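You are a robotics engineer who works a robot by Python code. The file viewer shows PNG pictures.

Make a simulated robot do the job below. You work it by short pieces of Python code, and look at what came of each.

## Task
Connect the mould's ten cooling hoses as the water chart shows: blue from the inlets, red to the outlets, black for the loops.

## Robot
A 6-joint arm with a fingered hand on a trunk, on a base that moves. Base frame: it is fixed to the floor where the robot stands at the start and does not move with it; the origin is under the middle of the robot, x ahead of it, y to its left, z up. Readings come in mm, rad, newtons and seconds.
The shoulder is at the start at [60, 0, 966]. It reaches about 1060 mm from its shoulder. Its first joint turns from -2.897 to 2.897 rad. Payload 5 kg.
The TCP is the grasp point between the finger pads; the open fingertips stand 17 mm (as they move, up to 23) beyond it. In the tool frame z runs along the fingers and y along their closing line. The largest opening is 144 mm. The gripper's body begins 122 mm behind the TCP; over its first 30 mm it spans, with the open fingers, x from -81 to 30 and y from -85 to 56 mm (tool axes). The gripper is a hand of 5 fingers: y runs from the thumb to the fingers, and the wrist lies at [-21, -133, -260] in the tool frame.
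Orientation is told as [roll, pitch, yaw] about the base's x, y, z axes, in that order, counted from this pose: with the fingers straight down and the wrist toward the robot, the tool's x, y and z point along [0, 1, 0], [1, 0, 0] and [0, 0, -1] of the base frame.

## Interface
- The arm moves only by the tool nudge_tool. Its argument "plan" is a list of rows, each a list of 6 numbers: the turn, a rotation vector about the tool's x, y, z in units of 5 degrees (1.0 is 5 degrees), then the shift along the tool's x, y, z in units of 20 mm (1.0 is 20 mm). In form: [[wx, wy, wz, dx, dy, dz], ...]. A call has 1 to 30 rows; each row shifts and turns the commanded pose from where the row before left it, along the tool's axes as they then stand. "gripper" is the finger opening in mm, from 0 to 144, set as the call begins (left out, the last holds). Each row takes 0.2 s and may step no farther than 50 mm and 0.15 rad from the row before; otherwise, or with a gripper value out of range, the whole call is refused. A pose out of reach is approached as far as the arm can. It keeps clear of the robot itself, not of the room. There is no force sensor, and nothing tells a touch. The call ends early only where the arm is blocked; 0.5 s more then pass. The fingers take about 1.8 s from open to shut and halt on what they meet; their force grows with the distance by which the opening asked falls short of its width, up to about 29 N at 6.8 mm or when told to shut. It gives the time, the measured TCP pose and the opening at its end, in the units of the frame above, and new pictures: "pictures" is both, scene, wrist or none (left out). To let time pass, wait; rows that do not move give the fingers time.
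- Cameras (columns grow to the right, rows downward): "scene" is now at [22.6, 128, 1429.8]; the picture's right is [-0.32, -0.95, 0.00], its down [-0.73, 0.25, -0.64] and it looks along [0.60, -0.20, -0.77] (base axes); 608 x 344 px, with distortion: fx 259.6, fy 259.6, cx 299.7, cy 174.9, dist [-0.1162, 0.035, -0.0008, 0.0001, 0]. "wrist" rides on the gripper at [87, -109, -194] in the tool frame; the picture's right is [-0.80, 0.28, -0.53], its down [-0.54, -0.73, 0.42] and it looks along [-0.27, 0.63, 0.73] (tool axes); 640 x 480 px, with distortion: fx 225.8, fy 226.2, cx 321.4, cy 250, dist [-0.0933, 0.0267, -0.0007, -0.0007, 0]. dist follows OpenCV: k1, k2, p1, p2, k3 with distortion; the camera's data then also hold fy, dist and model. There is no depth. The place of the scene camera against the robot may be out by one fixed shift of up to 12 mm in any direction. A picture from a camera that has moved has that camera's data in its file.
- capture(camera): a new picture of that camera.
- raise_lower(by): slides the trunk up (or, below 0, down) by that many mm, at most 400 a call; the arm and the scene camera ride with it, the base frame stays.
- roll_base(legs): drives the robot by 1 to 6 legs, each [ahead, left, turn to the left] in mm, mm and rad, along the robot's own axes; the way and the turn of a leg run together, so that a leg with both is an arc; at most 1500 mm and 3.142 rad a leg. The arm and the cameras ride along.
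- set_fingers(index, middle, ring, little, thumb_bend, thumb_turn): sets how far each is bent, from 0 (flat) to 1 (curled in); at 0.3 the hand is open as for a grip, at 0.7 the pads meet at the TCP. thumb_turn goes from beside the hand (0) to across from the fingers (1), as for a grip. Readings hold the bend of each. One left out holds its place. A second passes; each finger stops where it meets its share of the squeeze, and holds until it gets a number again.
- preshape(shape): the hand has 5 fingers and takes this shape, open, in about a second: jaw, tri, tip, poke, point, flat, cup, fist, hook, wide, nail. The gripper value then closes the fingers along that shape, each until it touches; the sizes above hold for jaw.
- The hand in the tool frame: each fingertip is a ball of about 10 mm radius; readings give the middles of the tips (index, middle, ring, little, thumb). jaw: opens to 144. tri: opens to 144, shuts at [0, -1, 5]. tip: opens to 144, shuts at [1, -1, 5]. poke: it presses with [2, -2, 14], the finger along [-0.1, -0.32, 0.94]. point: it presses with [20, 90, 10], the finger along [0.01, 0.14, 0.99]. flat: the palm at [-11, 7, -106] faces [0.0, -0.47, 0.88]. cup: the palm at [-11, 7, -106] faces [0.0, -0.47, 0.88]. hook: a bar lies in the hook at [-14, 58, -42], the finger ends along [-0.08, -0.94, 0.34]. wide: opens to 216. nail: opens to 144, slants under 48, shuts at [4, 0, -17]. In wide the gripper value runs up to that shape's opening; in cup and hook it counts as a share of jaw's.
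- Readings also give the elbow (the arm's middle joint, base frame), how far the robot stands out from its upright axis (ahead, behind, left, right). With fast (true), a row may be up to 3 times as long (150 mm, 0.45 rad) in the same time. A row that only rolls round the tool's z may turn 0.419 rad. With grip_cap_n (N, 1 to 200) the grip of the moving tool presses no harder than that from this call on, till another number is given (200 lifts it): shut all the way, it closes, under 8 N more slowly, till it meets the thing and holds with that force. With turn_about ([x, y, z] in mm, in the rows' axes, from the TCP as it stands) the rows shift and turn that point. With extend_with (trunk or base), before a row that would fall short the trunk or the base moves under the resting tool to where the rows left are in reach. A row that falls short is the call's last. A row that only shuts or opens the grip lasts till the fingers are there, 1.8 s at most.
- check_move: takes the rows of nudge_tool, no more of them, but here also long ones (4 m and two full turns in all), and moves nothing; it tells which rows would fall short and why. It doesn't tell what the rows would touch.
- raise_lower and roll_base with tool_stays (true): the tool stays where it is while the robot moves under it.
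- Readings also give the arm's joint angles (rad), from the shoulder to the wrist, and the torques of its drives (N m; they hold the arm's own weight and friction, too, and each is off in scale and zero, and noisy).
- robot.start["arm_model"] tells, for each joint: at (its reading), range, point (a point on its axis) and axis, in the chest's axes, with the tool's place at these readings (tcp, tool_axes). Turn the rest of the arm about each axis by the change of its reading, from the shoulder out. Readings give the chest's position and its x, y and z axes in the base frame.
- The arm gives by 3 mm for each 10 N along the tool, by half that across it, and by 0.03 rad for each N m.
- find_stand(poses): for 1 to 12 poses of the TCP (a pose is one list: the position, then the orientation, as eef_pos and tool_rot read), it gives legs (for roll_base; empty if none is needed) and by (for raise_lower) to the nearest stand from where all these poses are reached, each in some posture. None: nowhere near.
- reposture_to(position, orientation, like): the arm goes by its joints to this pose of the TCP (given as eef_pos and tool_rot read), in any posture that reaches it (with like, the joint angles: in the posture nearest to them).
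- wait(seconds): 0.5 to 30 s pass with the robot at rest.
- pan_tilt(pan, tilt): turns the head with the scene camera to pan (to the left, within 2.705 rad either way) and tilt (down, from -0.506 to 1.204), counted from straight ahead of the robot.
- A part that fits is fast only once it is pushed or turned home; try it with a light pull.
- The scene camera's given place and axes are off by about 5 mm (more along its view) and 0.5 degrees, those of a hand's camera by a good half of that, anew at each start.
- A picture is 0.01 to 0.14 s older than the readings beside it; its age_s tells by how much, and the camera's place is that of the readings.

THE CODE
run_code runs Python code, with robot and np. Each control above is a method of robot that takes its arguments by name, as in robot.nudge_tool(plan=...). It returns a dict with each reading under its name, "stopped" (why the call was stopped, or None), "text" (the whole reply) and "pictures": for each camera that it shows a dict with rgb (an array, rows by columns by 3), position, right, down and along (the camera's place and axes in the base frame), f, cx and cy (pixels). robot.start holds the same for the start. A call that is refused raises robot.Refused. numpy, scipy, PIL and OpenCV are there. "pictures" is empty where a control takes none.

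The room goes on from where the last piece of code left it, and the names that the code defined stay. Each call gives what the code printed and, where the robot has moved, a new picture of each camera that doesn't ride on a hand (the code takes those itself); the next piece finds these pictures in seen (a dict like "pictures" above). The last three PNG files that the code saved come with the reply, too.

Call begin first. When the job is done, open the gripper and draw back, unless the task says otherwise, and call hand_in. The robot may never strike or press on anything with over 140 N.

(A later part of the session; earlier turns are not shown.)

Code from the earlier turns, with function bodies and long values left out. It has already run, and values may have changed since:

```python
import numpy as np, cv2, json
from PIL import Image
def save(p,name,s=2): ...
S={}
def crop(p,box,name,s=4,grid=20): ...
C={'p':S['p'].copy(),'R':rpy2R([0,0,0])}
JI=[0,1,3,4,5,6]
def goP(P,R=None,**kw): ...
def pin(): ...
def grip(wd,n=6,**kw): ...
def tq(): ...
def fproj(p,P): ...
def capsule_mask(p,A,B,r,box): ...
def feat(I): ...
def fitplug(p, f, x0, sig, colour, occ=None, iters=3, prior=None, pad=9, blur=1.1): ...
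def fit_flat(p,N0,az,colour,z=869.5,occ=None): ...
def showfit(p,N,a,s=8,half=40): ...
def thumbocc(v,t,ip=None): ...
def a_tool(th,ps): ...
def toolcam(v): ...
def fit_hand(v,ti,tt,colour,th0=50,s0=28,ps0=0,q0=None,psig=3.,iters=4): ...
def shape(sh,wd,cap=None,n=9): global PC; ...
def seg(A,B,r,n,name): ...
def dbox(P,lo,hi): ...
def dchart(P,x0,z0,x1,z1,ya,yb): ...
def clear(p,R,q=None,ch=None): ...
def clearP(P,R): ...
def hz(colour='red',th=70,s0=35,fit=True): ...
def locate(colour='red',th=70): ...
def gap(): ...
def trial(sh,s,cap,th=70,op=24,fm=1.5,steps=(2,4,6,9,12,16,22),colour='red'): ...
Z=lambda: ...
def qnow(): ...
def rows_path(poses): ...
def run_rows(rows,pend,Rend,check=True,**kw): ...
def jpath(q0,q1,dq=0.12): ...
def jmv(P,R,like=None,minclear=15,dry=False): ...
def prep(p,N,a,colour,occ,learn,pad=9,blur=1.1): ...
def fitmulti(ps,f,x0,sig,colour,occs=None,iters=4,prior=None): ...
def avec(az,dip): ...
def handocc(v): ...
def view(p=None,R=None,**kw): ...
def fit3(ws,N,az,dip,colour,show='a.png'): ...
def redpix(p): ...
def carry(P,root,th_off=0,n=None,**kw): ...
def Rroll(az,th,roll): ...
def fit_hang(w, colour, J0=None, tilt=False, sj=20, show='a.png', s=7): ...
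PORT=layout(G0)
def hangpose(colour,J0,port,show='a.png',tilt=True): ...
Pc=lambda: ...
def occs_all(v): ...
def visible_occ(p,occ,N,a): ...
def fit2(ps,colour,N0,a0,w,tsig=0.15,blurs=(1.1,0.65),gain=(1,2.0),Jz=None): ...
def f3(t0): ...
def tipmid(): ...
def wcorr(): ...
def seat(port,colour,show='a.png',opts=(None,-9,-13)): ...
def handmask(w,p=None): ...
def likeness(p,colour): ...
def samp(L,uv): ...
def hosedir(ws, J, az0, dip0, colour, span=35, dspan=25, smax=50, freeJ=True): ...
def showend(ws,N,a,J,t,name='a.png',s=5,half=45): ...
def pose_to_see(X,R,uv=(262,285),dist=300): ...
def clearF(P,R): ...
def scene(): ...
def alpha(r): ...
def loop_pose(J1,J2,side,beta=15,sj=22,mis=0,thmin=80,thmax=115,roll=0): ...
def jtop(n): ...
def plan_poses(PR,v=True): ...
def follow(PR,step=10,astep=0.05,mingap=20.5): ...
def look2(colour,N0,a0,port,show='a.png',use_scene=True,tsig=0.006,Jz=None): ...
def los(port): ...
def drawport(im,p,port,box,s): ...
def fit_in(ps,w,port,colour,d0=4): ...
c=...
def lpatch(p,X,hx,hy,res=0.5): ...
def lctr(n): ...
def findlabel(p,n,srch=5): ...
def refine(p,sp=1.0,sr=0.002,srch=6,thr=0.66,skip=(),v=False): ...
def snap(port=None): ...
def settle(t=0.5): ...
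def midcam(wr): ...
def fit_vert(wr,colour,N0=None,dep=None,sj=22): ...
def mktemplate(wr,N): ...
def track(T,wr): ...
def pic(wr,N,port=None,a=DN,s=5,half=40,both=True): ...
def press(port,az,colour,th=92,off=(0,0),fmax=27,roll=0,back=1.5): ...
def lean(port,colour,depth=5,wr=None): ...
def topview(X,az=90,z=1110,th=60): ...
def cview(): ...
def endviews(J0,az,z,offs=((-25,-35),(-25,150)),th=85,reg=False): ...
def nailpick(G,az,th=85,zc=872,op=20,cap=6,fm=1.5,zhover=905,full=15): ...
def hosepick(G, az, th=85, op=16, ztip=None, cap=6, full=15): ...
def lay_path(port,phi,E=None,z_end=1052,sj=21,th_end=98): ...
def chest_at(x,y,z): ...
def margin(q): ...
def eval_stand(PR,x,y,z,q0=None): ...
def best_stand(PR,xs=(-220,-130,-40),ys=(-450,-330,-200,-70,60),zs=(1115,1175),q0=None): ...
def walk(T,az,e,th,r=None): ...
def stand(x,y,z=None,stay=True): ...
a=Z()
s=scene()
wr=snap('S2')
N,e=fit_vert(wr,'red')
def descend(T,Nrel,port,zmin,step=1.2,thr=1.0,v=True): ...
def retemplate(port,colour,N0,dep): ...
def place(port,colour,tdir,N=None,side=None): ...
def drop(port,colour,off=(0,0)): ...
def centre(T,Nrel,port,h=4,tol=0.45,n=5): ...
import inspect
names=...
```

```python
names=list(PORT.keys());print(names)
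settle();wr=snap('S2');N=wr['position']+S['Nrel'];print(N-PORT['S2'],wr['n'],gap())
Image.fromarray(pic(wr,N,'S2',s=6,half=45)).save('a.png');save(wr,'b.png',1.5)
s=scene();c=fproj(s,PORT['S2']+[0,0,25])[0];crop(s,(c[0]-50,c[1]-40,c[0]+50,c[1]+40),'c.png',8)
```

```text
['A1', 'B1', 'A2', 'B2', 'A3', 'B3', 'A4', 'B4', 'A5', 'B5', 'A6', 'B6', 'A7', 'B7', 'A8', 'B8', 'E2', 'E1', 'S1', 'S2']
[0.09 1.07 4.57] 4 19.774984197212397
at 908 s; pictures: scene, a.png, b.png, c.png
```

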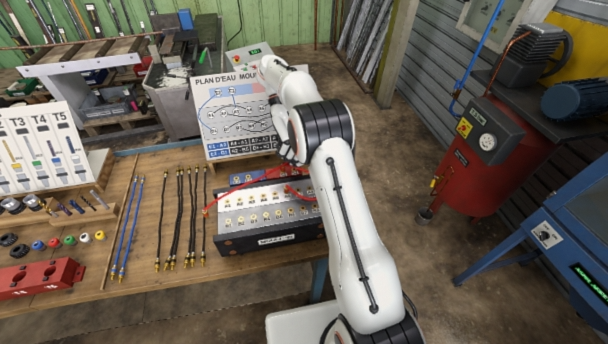

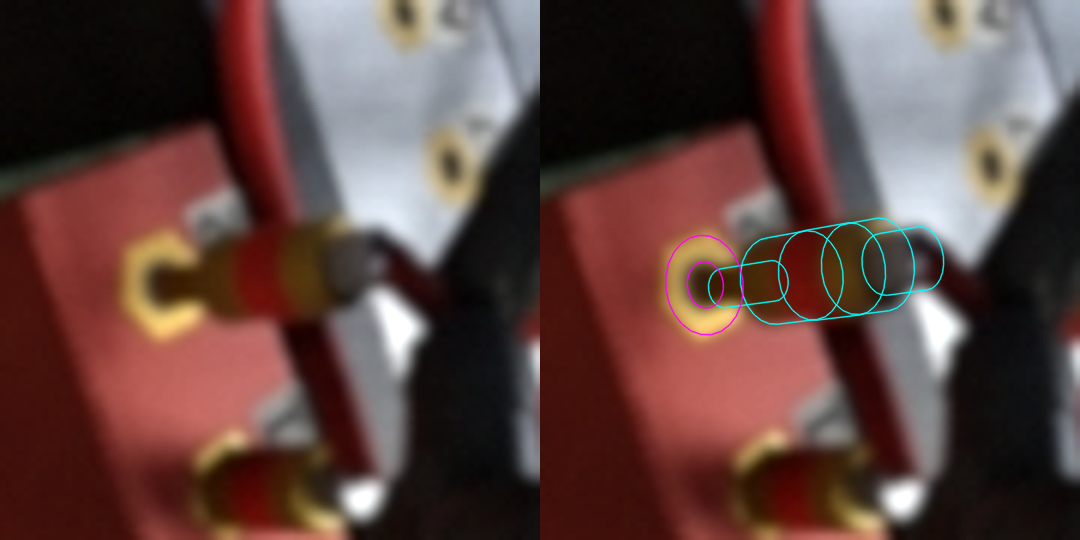

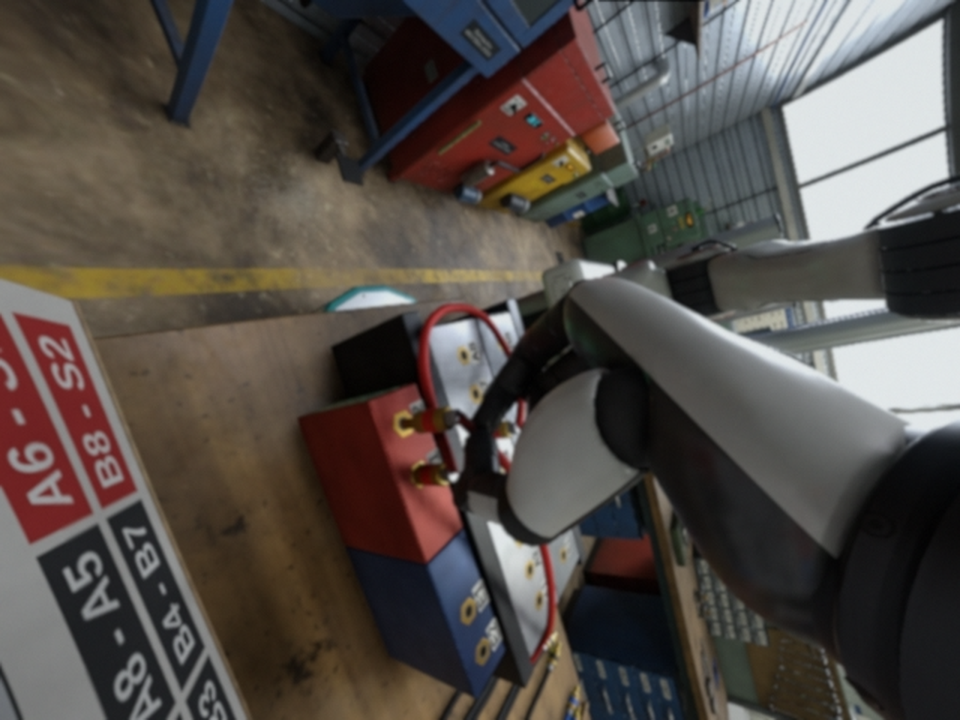

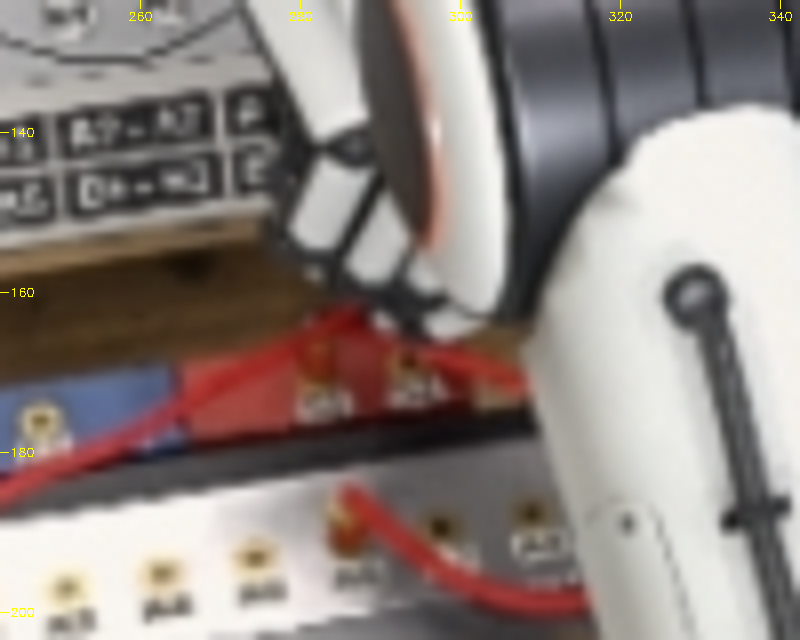

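```python
def descend2(T,Nrel,port,zmin,step=1.2,thr=1.3,off=np.zeros(3)):
    log=[];e=np.zeros(3)
    for k in range(30):
        goP(Pc()+[-0.6*e[0],-0.6*e[1],-step],quiet=True);wr=snap(port);up,ac=track(T,wr);Nf=wr['position']+Nrel-PORT[port];log.append((Nf[2],up,ac,Nf[0],Nf[1]))
        e=np.clip(Nf-off,-1.5,1.5)
        base=np.clip(np.median([l[1] for l in log[:-1]]),-0.5,0.5) if len(log)>2 else 0
        if up-base>thr or abs(ac)>2.5 or Nf[2]<zmin:break
    print('  ',' '.join('%.1f:%.1f/%.1f(%.1f,%.1f)'%l for l in log))
    return wr,Nf,up-base
def drop(port,colour,off=(0,0)):
    Nrel=S['Nrel'];ims=S['ims'][:1];off=np.r_[off,0]
    wr=centre(None,Nrel-off,port,n=1,tol=0);wr,T,Nrel=retemplate(port,colour,Nrel,np.linalg.norm(Nrel));wr=centre(T,Nrel-off,port,h=3)
    wr2,Nf,up=descend2(T,Nrel,port,-7.5,off=off);dep=-(Nf[2]+up);print(port,'nose depth %.1f'%dep,'xy',Nf[:2])
    S['T'],S['Nrel']=T,Nrel;Image.fromarray(np.hstack(ims+[pic(wr2,PORT[port]+Nf+[0,0,up],port)])).save('a.png');return dep
print(wr['position']-PORT['S2'])
drop('S2','red',off=(0.8,-0.3))
```

```text
[158.51 -38.64 192.58]
  centred [0.46 0.02 3.61] 4
   1.6:0.6/-0.5(0.7,-0.6) -0.3:0.5/-0.1(0.1,0.0) -0.6:0.3/-0.3(-0.8,0.0) -1.7:1.1/-0.1(0.6,-0.4) -2.2:1.6/-0.1(0.4,-0.9) -3.5:3.0/-0.6(0.5,0.5)
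S2 nose depth 1.0 xy [0.46 0.46]
at 919 s; pictures: scene, a.png
```

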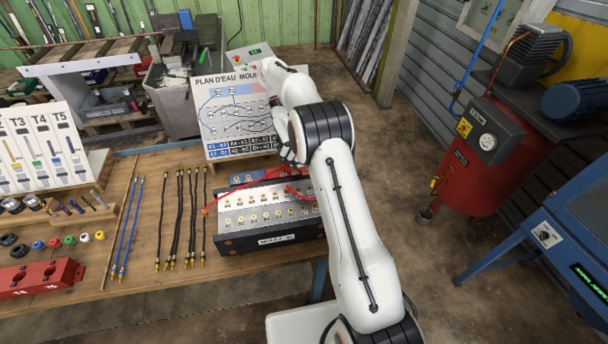

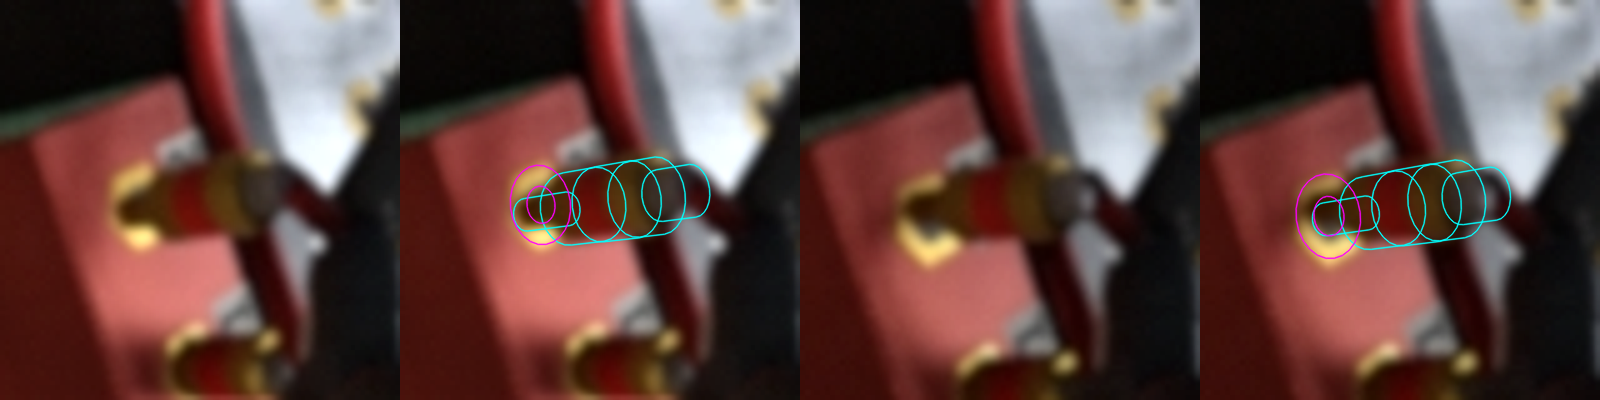

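```python
def zport(port,wr=None,half=22,s=14,dz=10):
    if wr is None: settle();wr=snap(port)
    c=np.int32(fproj(wr,PORT[port]+[0,0,dz])[0]-half);box=np.r_[c,c+2*half]
    im=np.uint8(np.clip(255*(crop(wr,box,None,s,0)/255.)**0.7*1.15,0,255));im2=im.copy();drawport(im2,wr,port,box,s)
    for d,col in (([5,0,0],(255,0,0)),([0,5,0],(0,255,0)),([0,0,5],(0,128,255))):
        u=(fproj(wr,np.array([PORT[port],PORT[port]+d]))-box[:2]+.5)*s;cv2.line(im2,tuple(np.int32(u[0])),tuple(np.int32(u[1])),col,1)
    return im,im2
a1,a2=zport('S2');goP(Pc()+[0,0,5.5],step=3);b1,b2=zport('S2')
Image.fromarray(np.vstack([np.hstack([a1,a2]),np.hstack([b1,b2])])).save('a.png');wr=snap('S2');print(wr['position']+S['Nrel']-PORT['S2'],wr['n'],gap())
```

```text
[0.47 0.05 0.23] 2 19.774984197212397
at 923 s; pictures: scene, a.png
```

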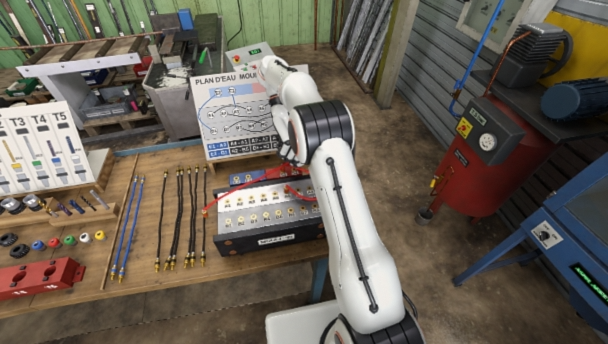

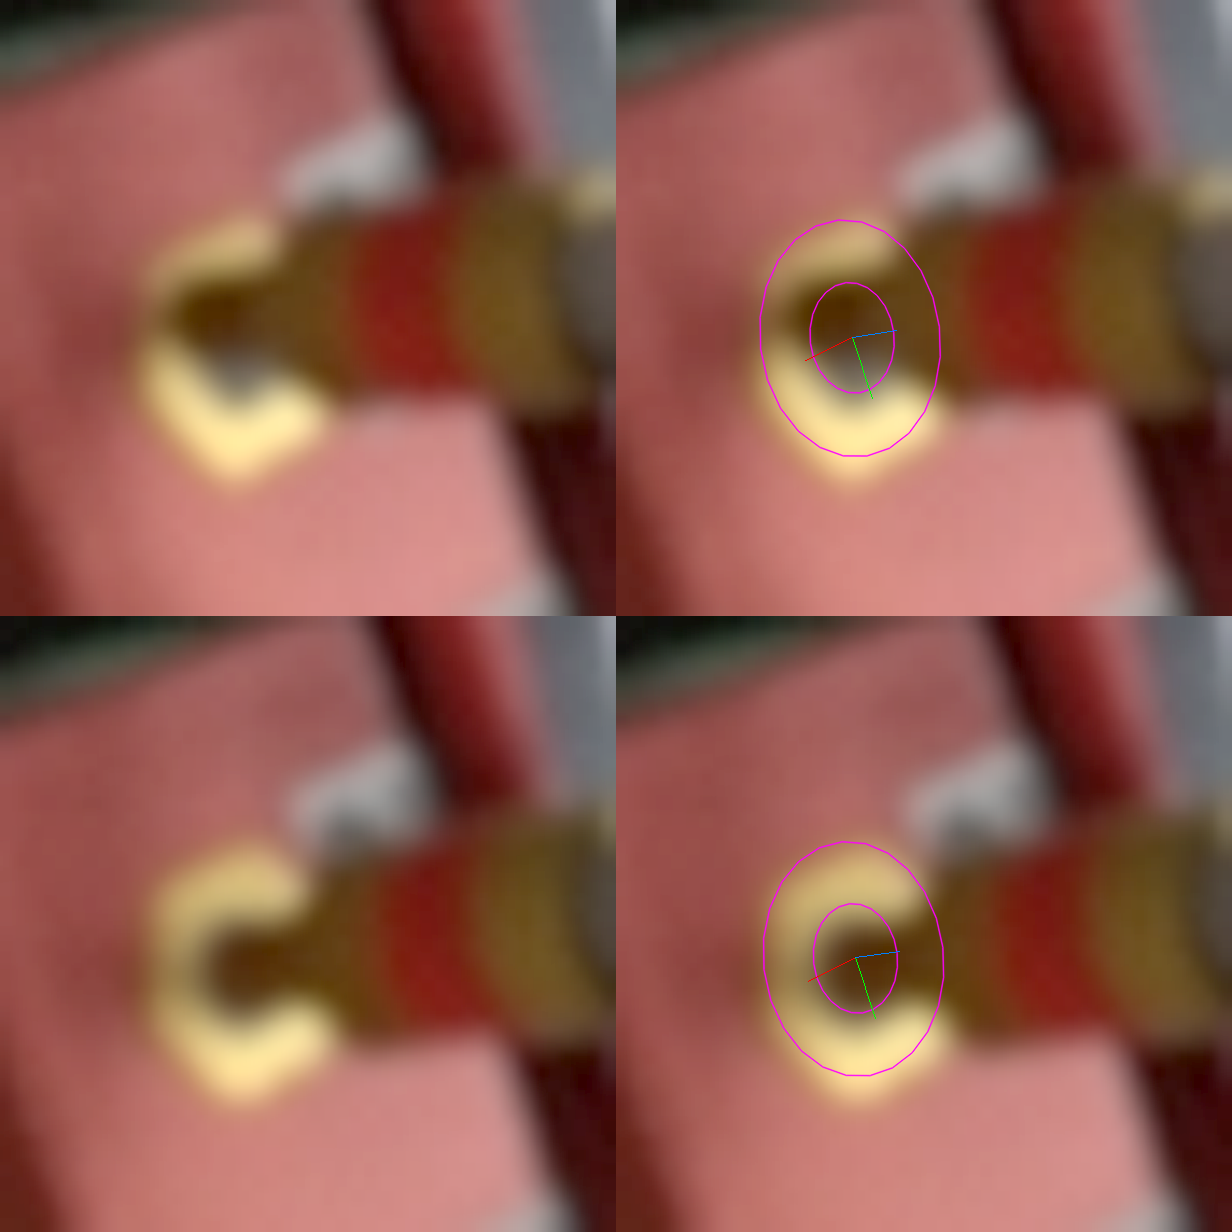

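```python
ims=[];T=S['T'];Nrel=S['Nrel']
for k in range(6):
    goP(Pc()+[0,0,-0.9],quiet=True);settle();wr=snap('S2');up,ac=track(T,wr);print(wr['position']+Nrel-PORT['S2'],wr['n'],'%.1f %.1f'%(up,ac),pin())
    ims.append(zport('S2',wr,half=24,s=8,dz=16)[0])
    if up>2.0:break
while len(ims)<6:ims.append(ims[0]*0)
Image.fromarray(np.vstack([np.hstack(ims[:3]),np.hstack(ims[3:])])).save('a.png')
```

```text
[ 1.13 -1.19  0.27] 2 0.8 0.2 [ 551.31 -400.21 1025.87]
[ 0.89 -0.61 -0.86] 2 1.0 0.3 [ 550.71 -399.91 1025.97]
[ 0.69 -1.13 -1.51] 2 1.1 0.4 [ 550.68 -400.43 1023.77]
[ 0.82 -1.12 -2.15] 2 2.0 0.4 [ 551.48 -400.03 1023.07]
at 927 s; pictures: scene, a.png
```

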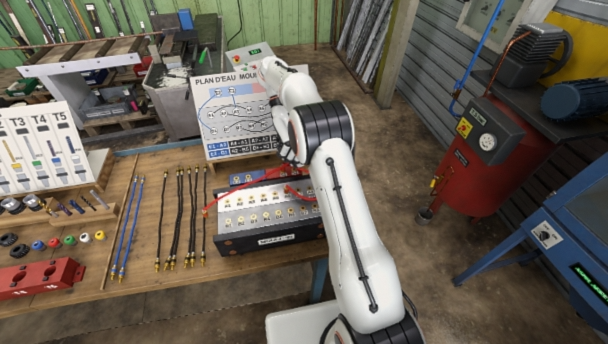

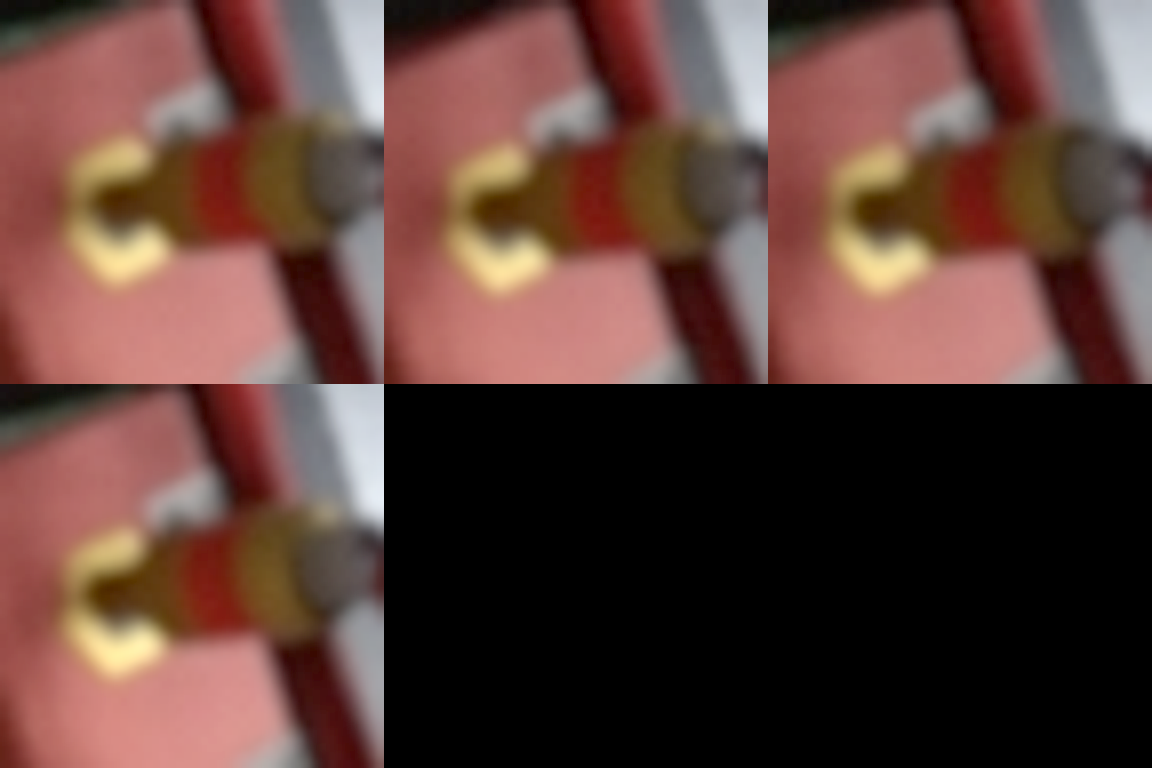

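```python
def trydrop(port,off,lift=5,n=10,step=1.0,thr=2.2):
    T=S['T'];Nrel=S['Nrel'];off=np.r_[off,0];goP(Pc()+[0,0,lift],step=3,quiet=True)
    centre(T,Nrel-off,port,h=2.5,n=4,tol=0.4);ims=[];e=np.zeros(3)
    for k in range(n):
        goP(Pc()+[-.5*e[0],-.5*e[1],-step],quiet=True);wr=snap(port);up,ac=track(T,wr);Nf=wr['position']+Nrel-PORT[port];e=np.clip(Nf-off,-1.5,1.5);print(Nf,wr['n'],'%.1f %.1f'%(up,ac))
        ims.append(zport(port,wr,half=24,s=8,dz=16)[0])
        if up>thr:break
    ims=ims[-8:]
    while len(ims)<8:ims.append(ims[0]*0)
    Image.fromarray(np.vstack([np.hstack(ims[:4]),np.hstack(ims[4:])])).save('a.png')
trydrop('S2',(-0.6,0.7))
```

```text
centred [-0.33  0.13  1.85] 2
[-0.29  1.81  0.38] 3 -0.2 0.7
[-0.5   1.54  0.82] 3 -0.0 0.7
[-0.81 -0.47 -0.63] 3 0.2 0.1
[-0.73  1.52 -2.17] 2 0.5 -0.3
[-0.97  1.31 -2.38] 2 1.0 -0.4
[-1.18  1.09 -3.15] 2 1.6 -0.3
[ 1.06  0.42 -3.39] 3 2.8 -0.2
at 936 s; pictures: scene, a.png
```

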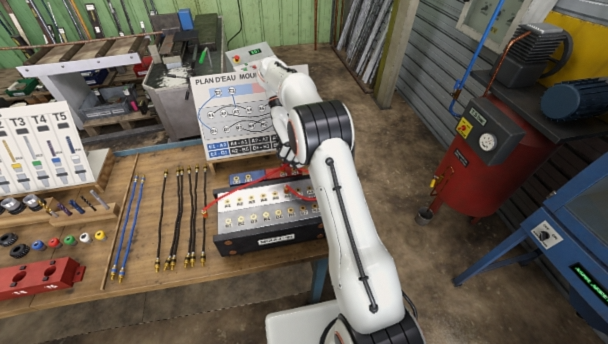

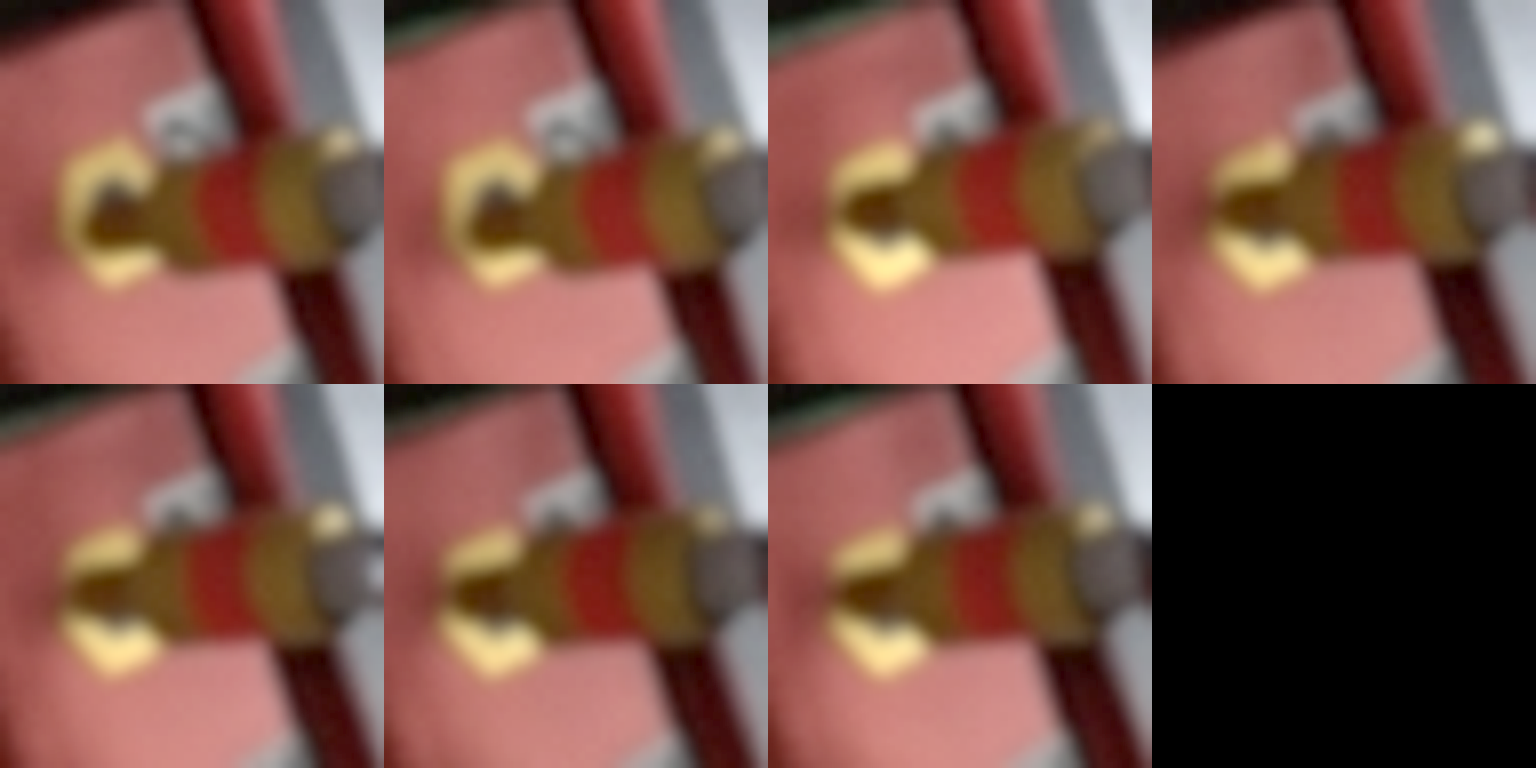

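```python
def tiltfit(wr,colour,J):
    def f(x):
        a=np.array([x[0],x[1],-1.]);a/=np.linalg.norm(a);return J+a*48,a
    x,e=fitmulti([wr],f,[0,0],[.02,.02],colour,[occs_all(wr)]);return f(x)+(e,)
goP(Pc()+[0,0,6.5],step=3);P0=Pc().copy();ims=[]
for dx in (9,6,4,2,0,-2):
    goP(P0+[dx,0,0],quiet=True,step=2);settle(0.8);wr=snap('S2');Nf=wr['position']+S['Nrel'];N,a,e=tiltfit(wr,'red',Nf+[0,0,48])
    print(dx,Nf-PORT['S2'],wr['n'],'nose defl',N-Nf,'e %.2f'%e,'trk',np.round(track(S['T'],wr),1));ims.append(zport('S2',wr,half=32,s=7,dz=24)[0])
Image.fromarray(np.vstack([np.hstack(ims[:3]),np.hstack(ims[3:])])).save('a.png')
```

```text
9 [7.69 1.87 1.18] 2 nose defl [-1.9   1.45  0.06] e 0.18 trk [1.5 0.5]
6 [5.15 1.15 1.08] 2 nose defl [-1.43  1.33  0.04] e 0.19 trk [1.2 0.4]
4 [3.9  0.39 2.88] 3 nose defl [-2.34  0.7   0.06] e 0.19 trk [1.1 0.2]
2 [ 1.7  -0.32  1.84] 3 nose defl [-0.08  0.41  0.  ] e 0.18 trk [0.7 0.3]
0 [ 0.09 -0.27  2.26] 3 nose defl [ 1.31 -1.    0.03] e 0.17 trk [ 0.4 -0.1]
-2 [-1.51  0.16  2.44] 4 nose defl [ 3.11 -2.72  0.18] e 0.17 trk [-0.5 -0.4]
at 948 s; pictures: scene, a.png
```

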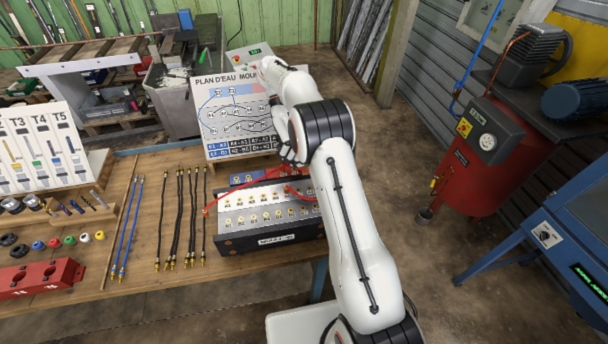

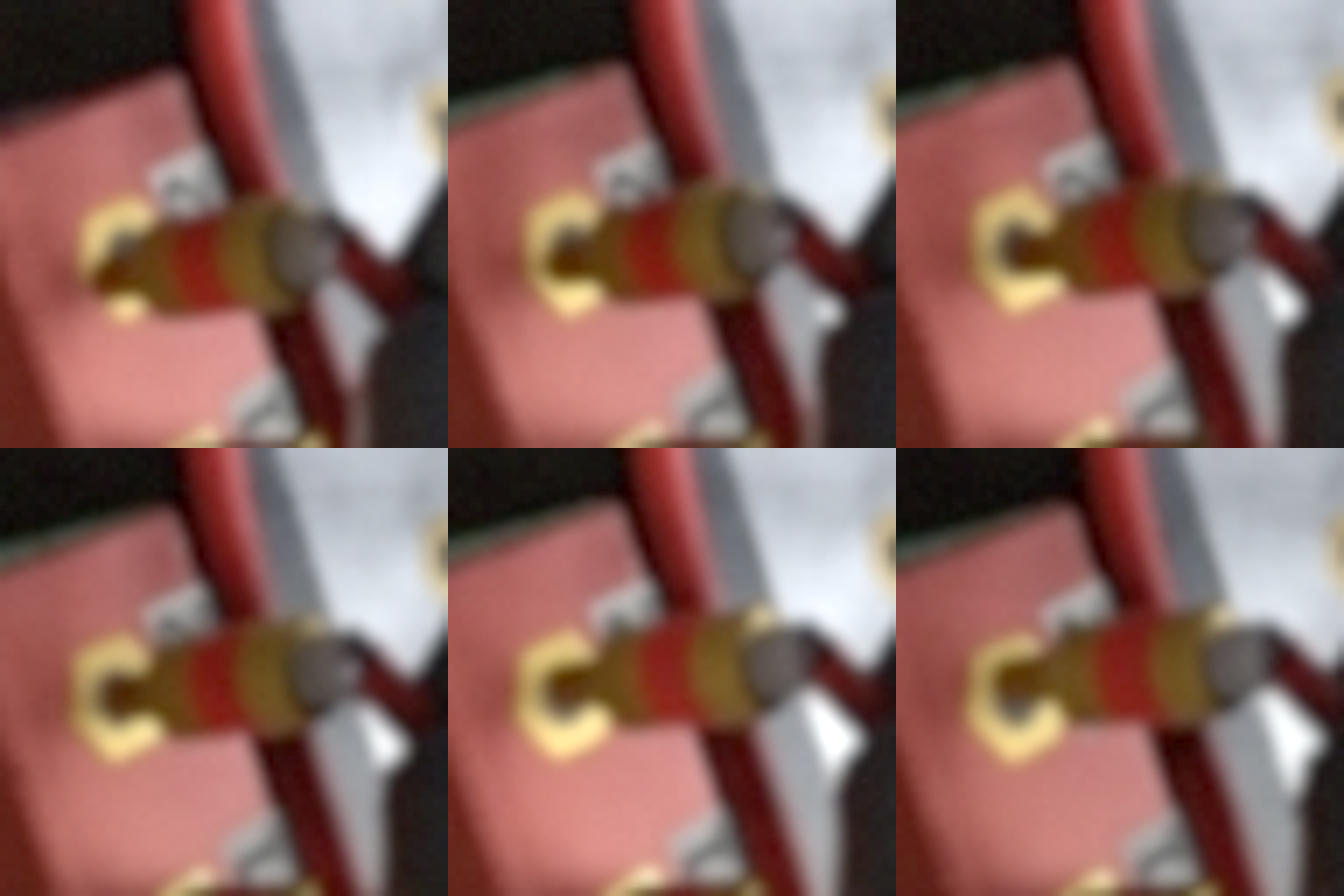

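```python
goP(P0+[5,-0.5,1],quiet=True,step=2);settle(0.6)
def steer(port,off,h,n=4):
    for k in range(n):
        settle();wr=snap(port);Nf=wr['position']+S['Nrel']-PORT[port];e=Nf-np.r_[off,h]
        if np.hypot(*e[:2])<0.45 and abs(e[2])<1.2:break
        goP(Pc()-0.6*e,quiet=True)
    print('steer',Nf,k)
steer('S2',(3.3,-0.6),3.5)
ims=[]
for k in range(8):
    goP(Pc()+[0,0,-1.1],quiet=True);wr=snap('S2');up,ac=track(S['T'],wr);Nf=wr['position']+S['Nrel']-PORT['S2'];print(Nf,wr['n'],'%.1f %.1f'%(up,ac))
    ims.append(zport('S2',wr,half=24,s=8,dz=16)[0])
    if up>2.6:break
while len(ims)<8:ims.append(ims[0]*0)
Image.fromarray(np.vstack([np.hstack(ims[:4]),np.hstack(ims[4:])])).save('a.png')
```

```text
steer [ 3.72 -0.28  3.45] 3
[3.65 0.   1.84] 2 1.4 1.3
[3.16 0.47 0.78] 2 1.0 -0.1
[ 3.73  0.06 -0.39] 2 1.2 0.4
[ 4.08 -0.64 -0.94] 2 1.2 0.3
[ 3.55 -0.41 -1.85] 2 1.8 0.2
[ 3.74 -1.38 -1.87] 3 2.5 0.4
[ 2.36 -0.03 -2.99] 2 3.2 0.4
at 959 s; pictures: scene, a.png
```

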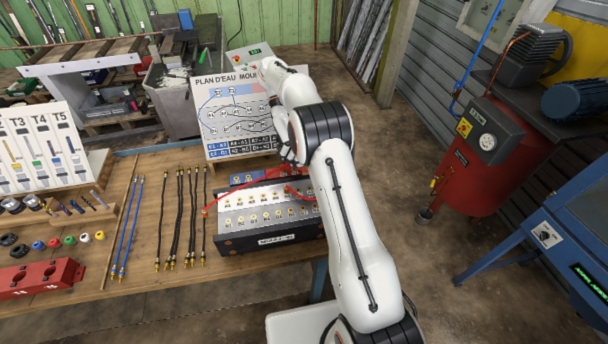

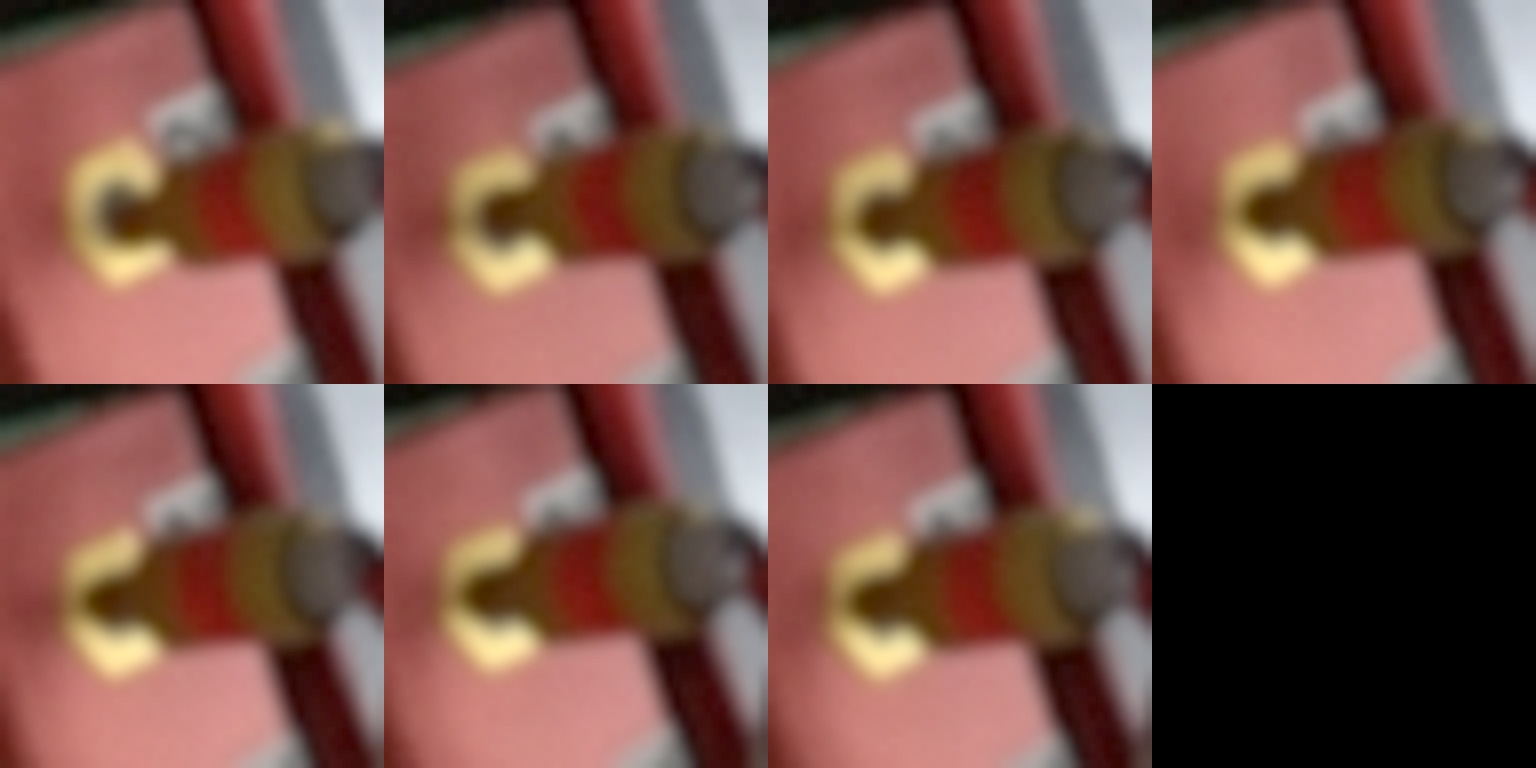

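```python
P1=Pc().copy();d=np.array([0.92,-0.39,0]);ims=[]
print(clearP(P1+20*d,C['R']))
for t in (3,6,9,12,14,16,18,20):
    dz=-(48-np.sqrt(48**2-(t+1)**2))
    goP(P1+t*d+[0,0,dz],quiet=True,step=2);settle();wr=snap('S2');Nf=wr['position']+S['Nrel']-PORT['S2'];print(t,Nf,wr['n'],'gap %.1f'%gap())
    ims.append(zport('S2',wr,half=24,s=8,dz=16)[0])
    if t==12:break
while len(ims)<4:ims.append(ims[0]*0)
Image.fromarray(np.hstack(ims[:4])).save('a.png')
```

```text
((30.0, 'wchart', 'cam'), array([-0.08,  1.04,  0.77, -1.34,  2.86,  1.19]), np.float64(0.0))
3 [ 5.82 -1.5  -2.35] 3 gap 19.8
6 [ 8.37 -1.92 -2.45] 3 gap 19.8
9 [10.88 -2.58 -3.75] 2 gap 19.8
12 [14.11 -4.06 -4.19] 2 gap 19.8
at 966 s; pictures: scene, a.png
```

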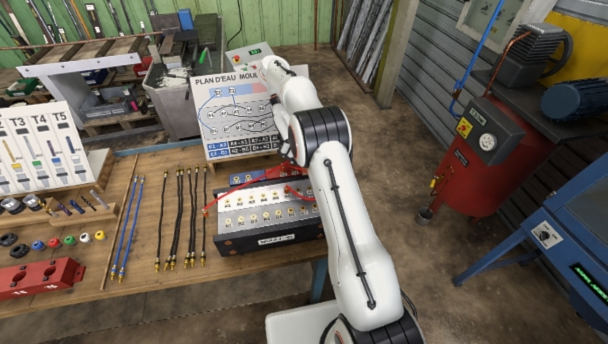

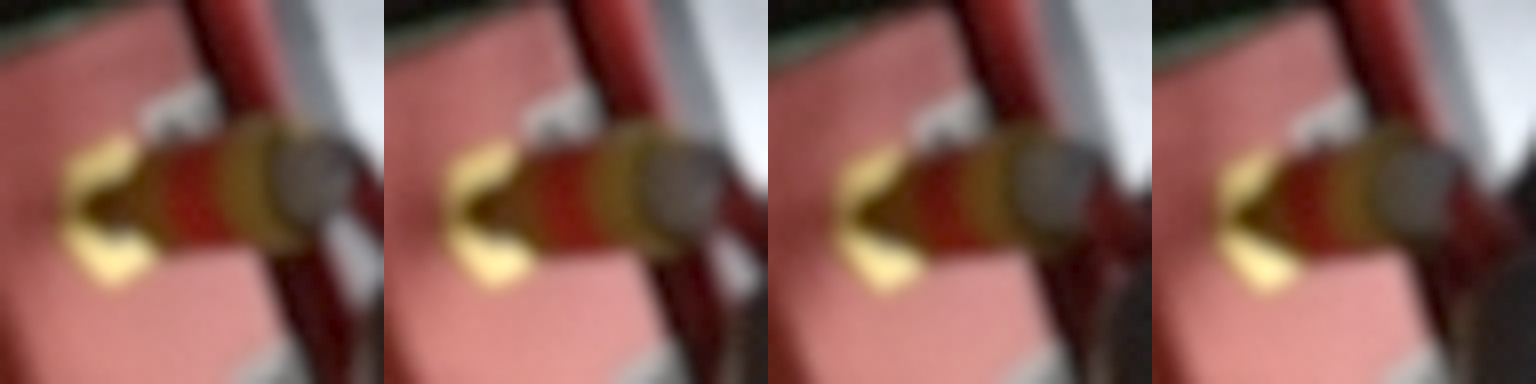

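```python
ims=[]
for t,ex in ((14,0.5),(16,1.0),(18,1.5),(20,2)):
    dz=-(48-np.sqrt(48**2-(t+1)**2))-ex
    goP(P1+t*d+[0,0,dz],quiet=True,step=2);settle();wr=snap('S2');Nf=wr['position']+S['Nrel']-PORT['S2'];print(t,Nf,wr['n'],'gap %.1f'%gap(),qnow()[JI])
    ims.append(zport('S2',wr,half=24,s=8,dz=16)[0])
    if t==18:break
while len(ims)<4:ims.append(ims[0]*0)
Image.fromarray(np.hstack(ims[:4])).save('a.png')
```

```text
14 [14.54 -5.45 -5.26] 2 gap 19.8 [-0.08  1.01  0.83 -1.24  2.75  1.3 ]
16 [16.65 -5.55 -6.02] 2 gap 19.7 [-0.08  1.01  0.82 -1.25  2.76  1.29]
18 [18.94 -7.   -9.15] 2 gap 19.8 [-0.08  1.03  0.81 -1.26  2.77  1.28]
at 970 s; pictures: scene, a.png
```

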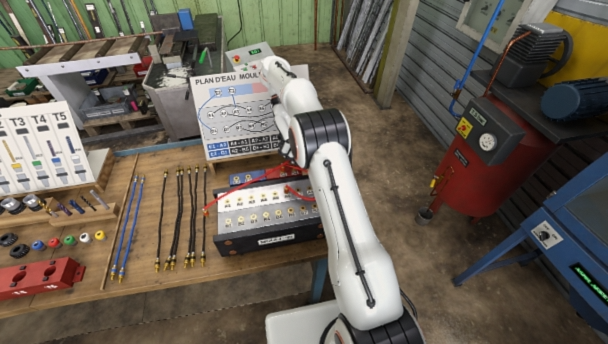

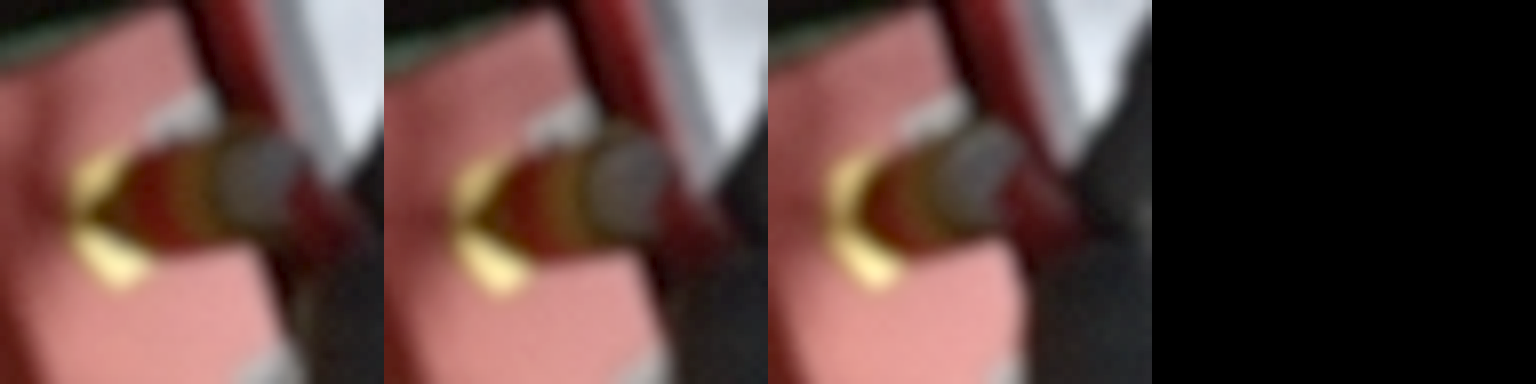

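```python
ims=[];P2=Pc().copy();N2=np.array([18.9,-7,-9.0])
for fr in (0.75,0.5,0.3,0.12):
    t=fr*19;tg=np.r_[N2[:2]*fr+[1,0],-(48-np.sqrt(48**2-t**2))-4.8]
    goP(P2+tg-N2,quiet=True,step=2);settle();wr=snap('S2');Nf=wr['position']+S['Nrel']-PORT['S2'];print(fr,Nf,wr['n'],'gap %.1f'%gap(),np.round(track(S['T'],wr),1))
    ims.append(zport('S2',wr,half=24,s=8,dz=16)[0])
Image.fromarray(np.hstack(ims[:4])).save('a.png')
```

```text
0.75 [15.41 -4.36 -7.18] 2 gap 19.8 [6.2 0.8]
0.5 [10.98 -2.73 -5.64] 2 gap 19.8 [4.1 1.2]
0.3 [ 8.07 -2.3  -4.25] 3 gap 19.8 [3.1 1. ]
0.12 [ 4.58 -1.57 -3.99] 3 gap 19.8 [2.6 1. ]
at 979 s; pictures: scene, a.png
```

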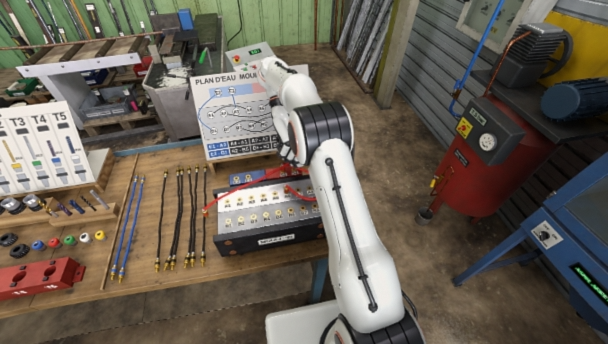

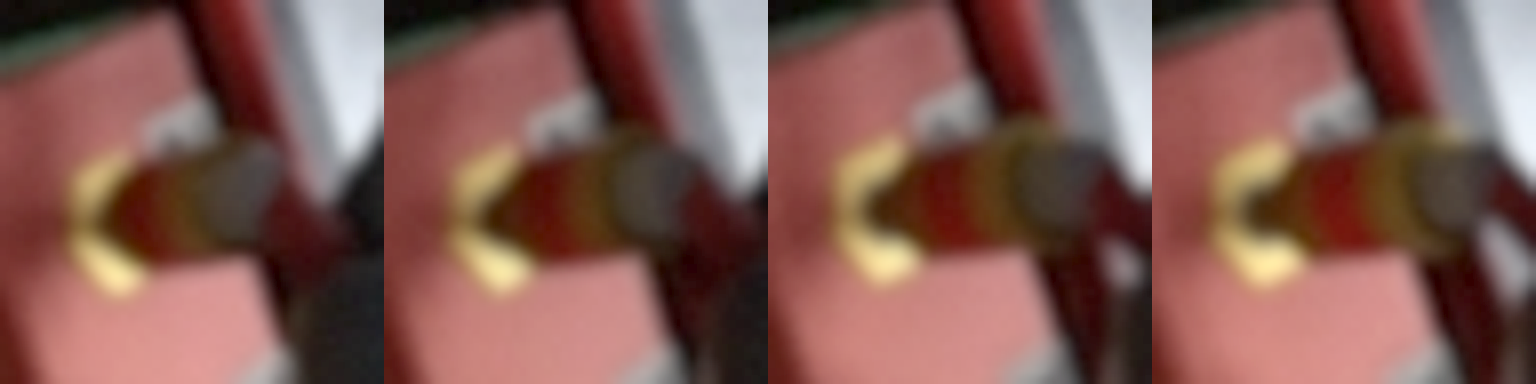

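```python
ims=[]
for dd in ([-1.5,0.7,-1],[-1,0.5,-1],[-0.5,0,-1.2],[0,0,-1.2],[0,0,-1.2],[0,0,-1.2]):
    goP(Pc()+dd,quiet=True,step=2);settle();wr=snap('S2');Nf=wr['position']+S['Nrel']-PORT['S2'];u=track(S['T'],wr);print(Nf,wr['n'],'gap %.1f'%gap(),np.round(u,1),'depth %.1f'%(-Nf[2]-u[0]+1))
    ims.append(zport('S2',wr,half=24,s=8,dz=16)[0])
    if u[0]>5.2 or gap()<19.3:break
while len(ims)<6:ims.append(ims[0]*0)
Image.fromarray(np.vstack([np.hstack(ims[:3]),np.hstack(ims[3:])])).save('a.png')
```

```text
[ 2.94 -1.13 -4.48] 3 gap 19.8 [2.6 1.2] depth 2.9
[ 1.94 -0.38 -5.82] 3 gap 19.8 [3.3 0.8] depth 3.5
[ 1.59 -0.2  -6.71] 3 gap 20.3 [3.5 1.1] depth 4.2
[ 1.88 -0.78 -7.71] 3 gap 20.3 [4.1 1.2] depth 4.6
[ 1.18  0.1  -8.28] 3 gap 20.3 [4.7 1.1] depth 4.6
[ 0.84  0.09 -8.91] 3 gap 20.3 [5.3 1.1] depth 4.6
at 985 s; pictures: scene, a.png
```

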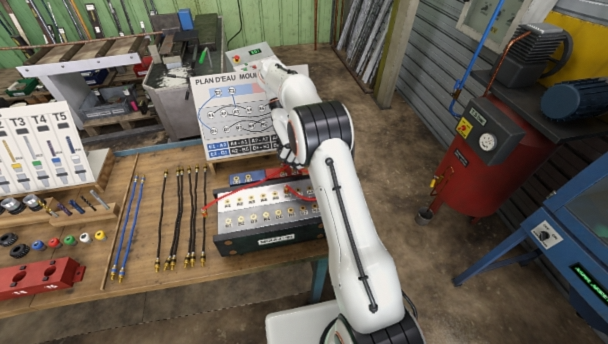

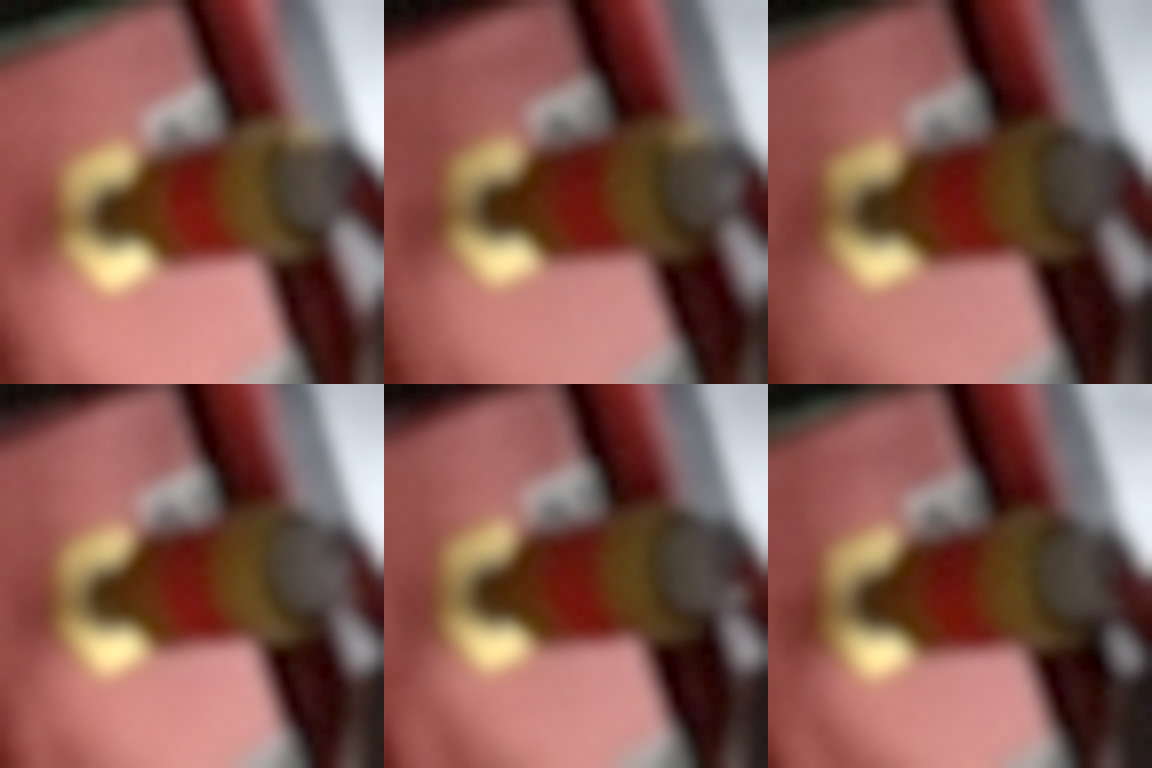

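```python
def release(port,colour,push=2.0,up=32):
    if push: goP(Pc()+[0,0,-push],quiet=True,step=1);settle()
    ims=[zport(port,half=32,s=7,dz=24)[0]];print('gap %.1f'%gap())
    grip(9,n=5);ims.append(zport(port,half=32,s=7,dz=24)[0]);grip(16,n=4)
    z=C['R'][:,2];goP(Pc()-z*12,step=3,quiet=True);goP(Pc()-z*(up-12),step=6,quiet=True);settle();wr=snap(port);ims.append(zport(port,wr,half=32,s=7,dz=24)[0])
    Image.fromarray(np.hstack(ims)).save('a.png');return lean(port,colour,wr=wr)[0]
print(clearP(Pc()-32*C['R'][:,2],C['R']))
top=release('S2','red')
```

```text
((52.4, 'wchart', 'cam'), array([-0.08,  0.96,  0.87, -1.3 ,  2.81,  1.23]), np.float64(0.0))
gap 20.3
lean: top at [-1.04 -0.08 42.99] e 0.24
at 994 s; pictures: scene, a.png
```

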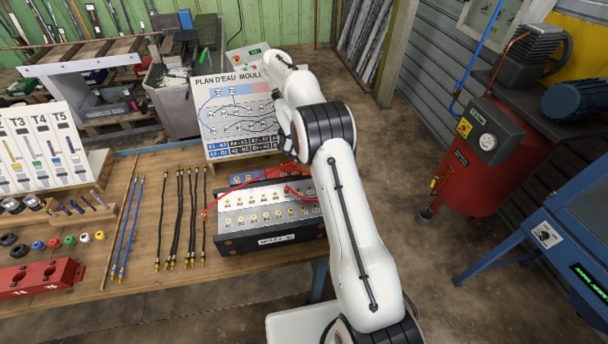

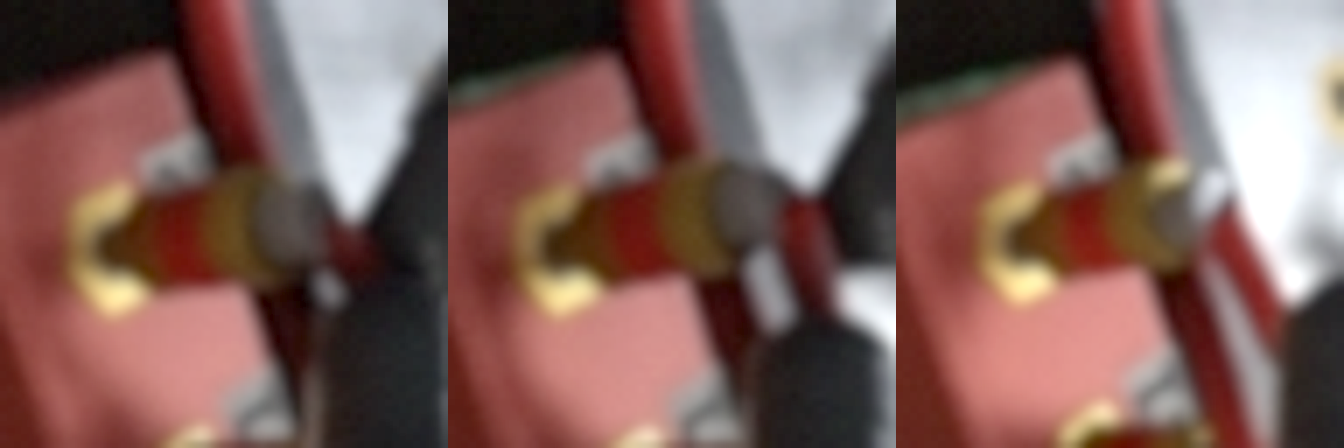

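```python
for az,th in ((-56,92),(-56,100),(-63,92),(-45,92),(-45,100)):
    R=Rroll(az,th,0);print(az,th,clearP(PORT['S2']+[0,0,42],R),clearP(PORT['S2']+[0,0,82],R))
```

```text
-56 92 ((61.1, 'mould', 'idx'), array([-0.17,  0.84,  1.13, -1.02,  2.22,  1.93]), np.float64(0.0)) ((101.1, 'mould', 'idx'), array([-0.17,  0.8 ,  1.09, -1.11,  2.35,  1.84]), np.float64(0.0))
-56 100 ((59.7, 'mould', 'idx'), array([-0.13,  0.89,  1.04, -1.04,  2.36,  1.73]), np.float64(0.0)) ((84.1, 'wchart', 'cam'), array([-0.13,  0.85,  1.  , -1.15,  2.5 ,  1.62]), np.float64(0.0))
-63 92 ((61.1, 'mould', 'idx'), array([-0.15,  0.86,  1.08, -1.01,  2.29,  1.98]), np.float64(0.0)) ((101.1, 'mould', 'idx'), array([-0.15,  0.83,  1.05, -1.1 ,  2.42,  1.88]), np.float64(0.0))
-45 92 ((61.1, 'manifold', 'thumb'), array([-0.21,  0.79,  1.22, -1.04,  2.11,  1.87]), np.float64(0.0)) ((100.5, 'manifold', 'thumb'), array([-0.21,  0.75,  1.18, -1.11,  2.22,  1.78]), np.float64(0.0))
-45 100 ((60.4, 'mould', 'idx'), array([-0.16,  0.85,  1.1 , -1.07,  2.26,  1.66]), np.float64(0.0)) ((81.3, 'wchart', 'cam'), array([-0.16,  0.82,  1.07, -1.16,  2.39,  1.55]), np.float64(0.0))
at 994 s; pictures: none, as the robot has not moved
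```

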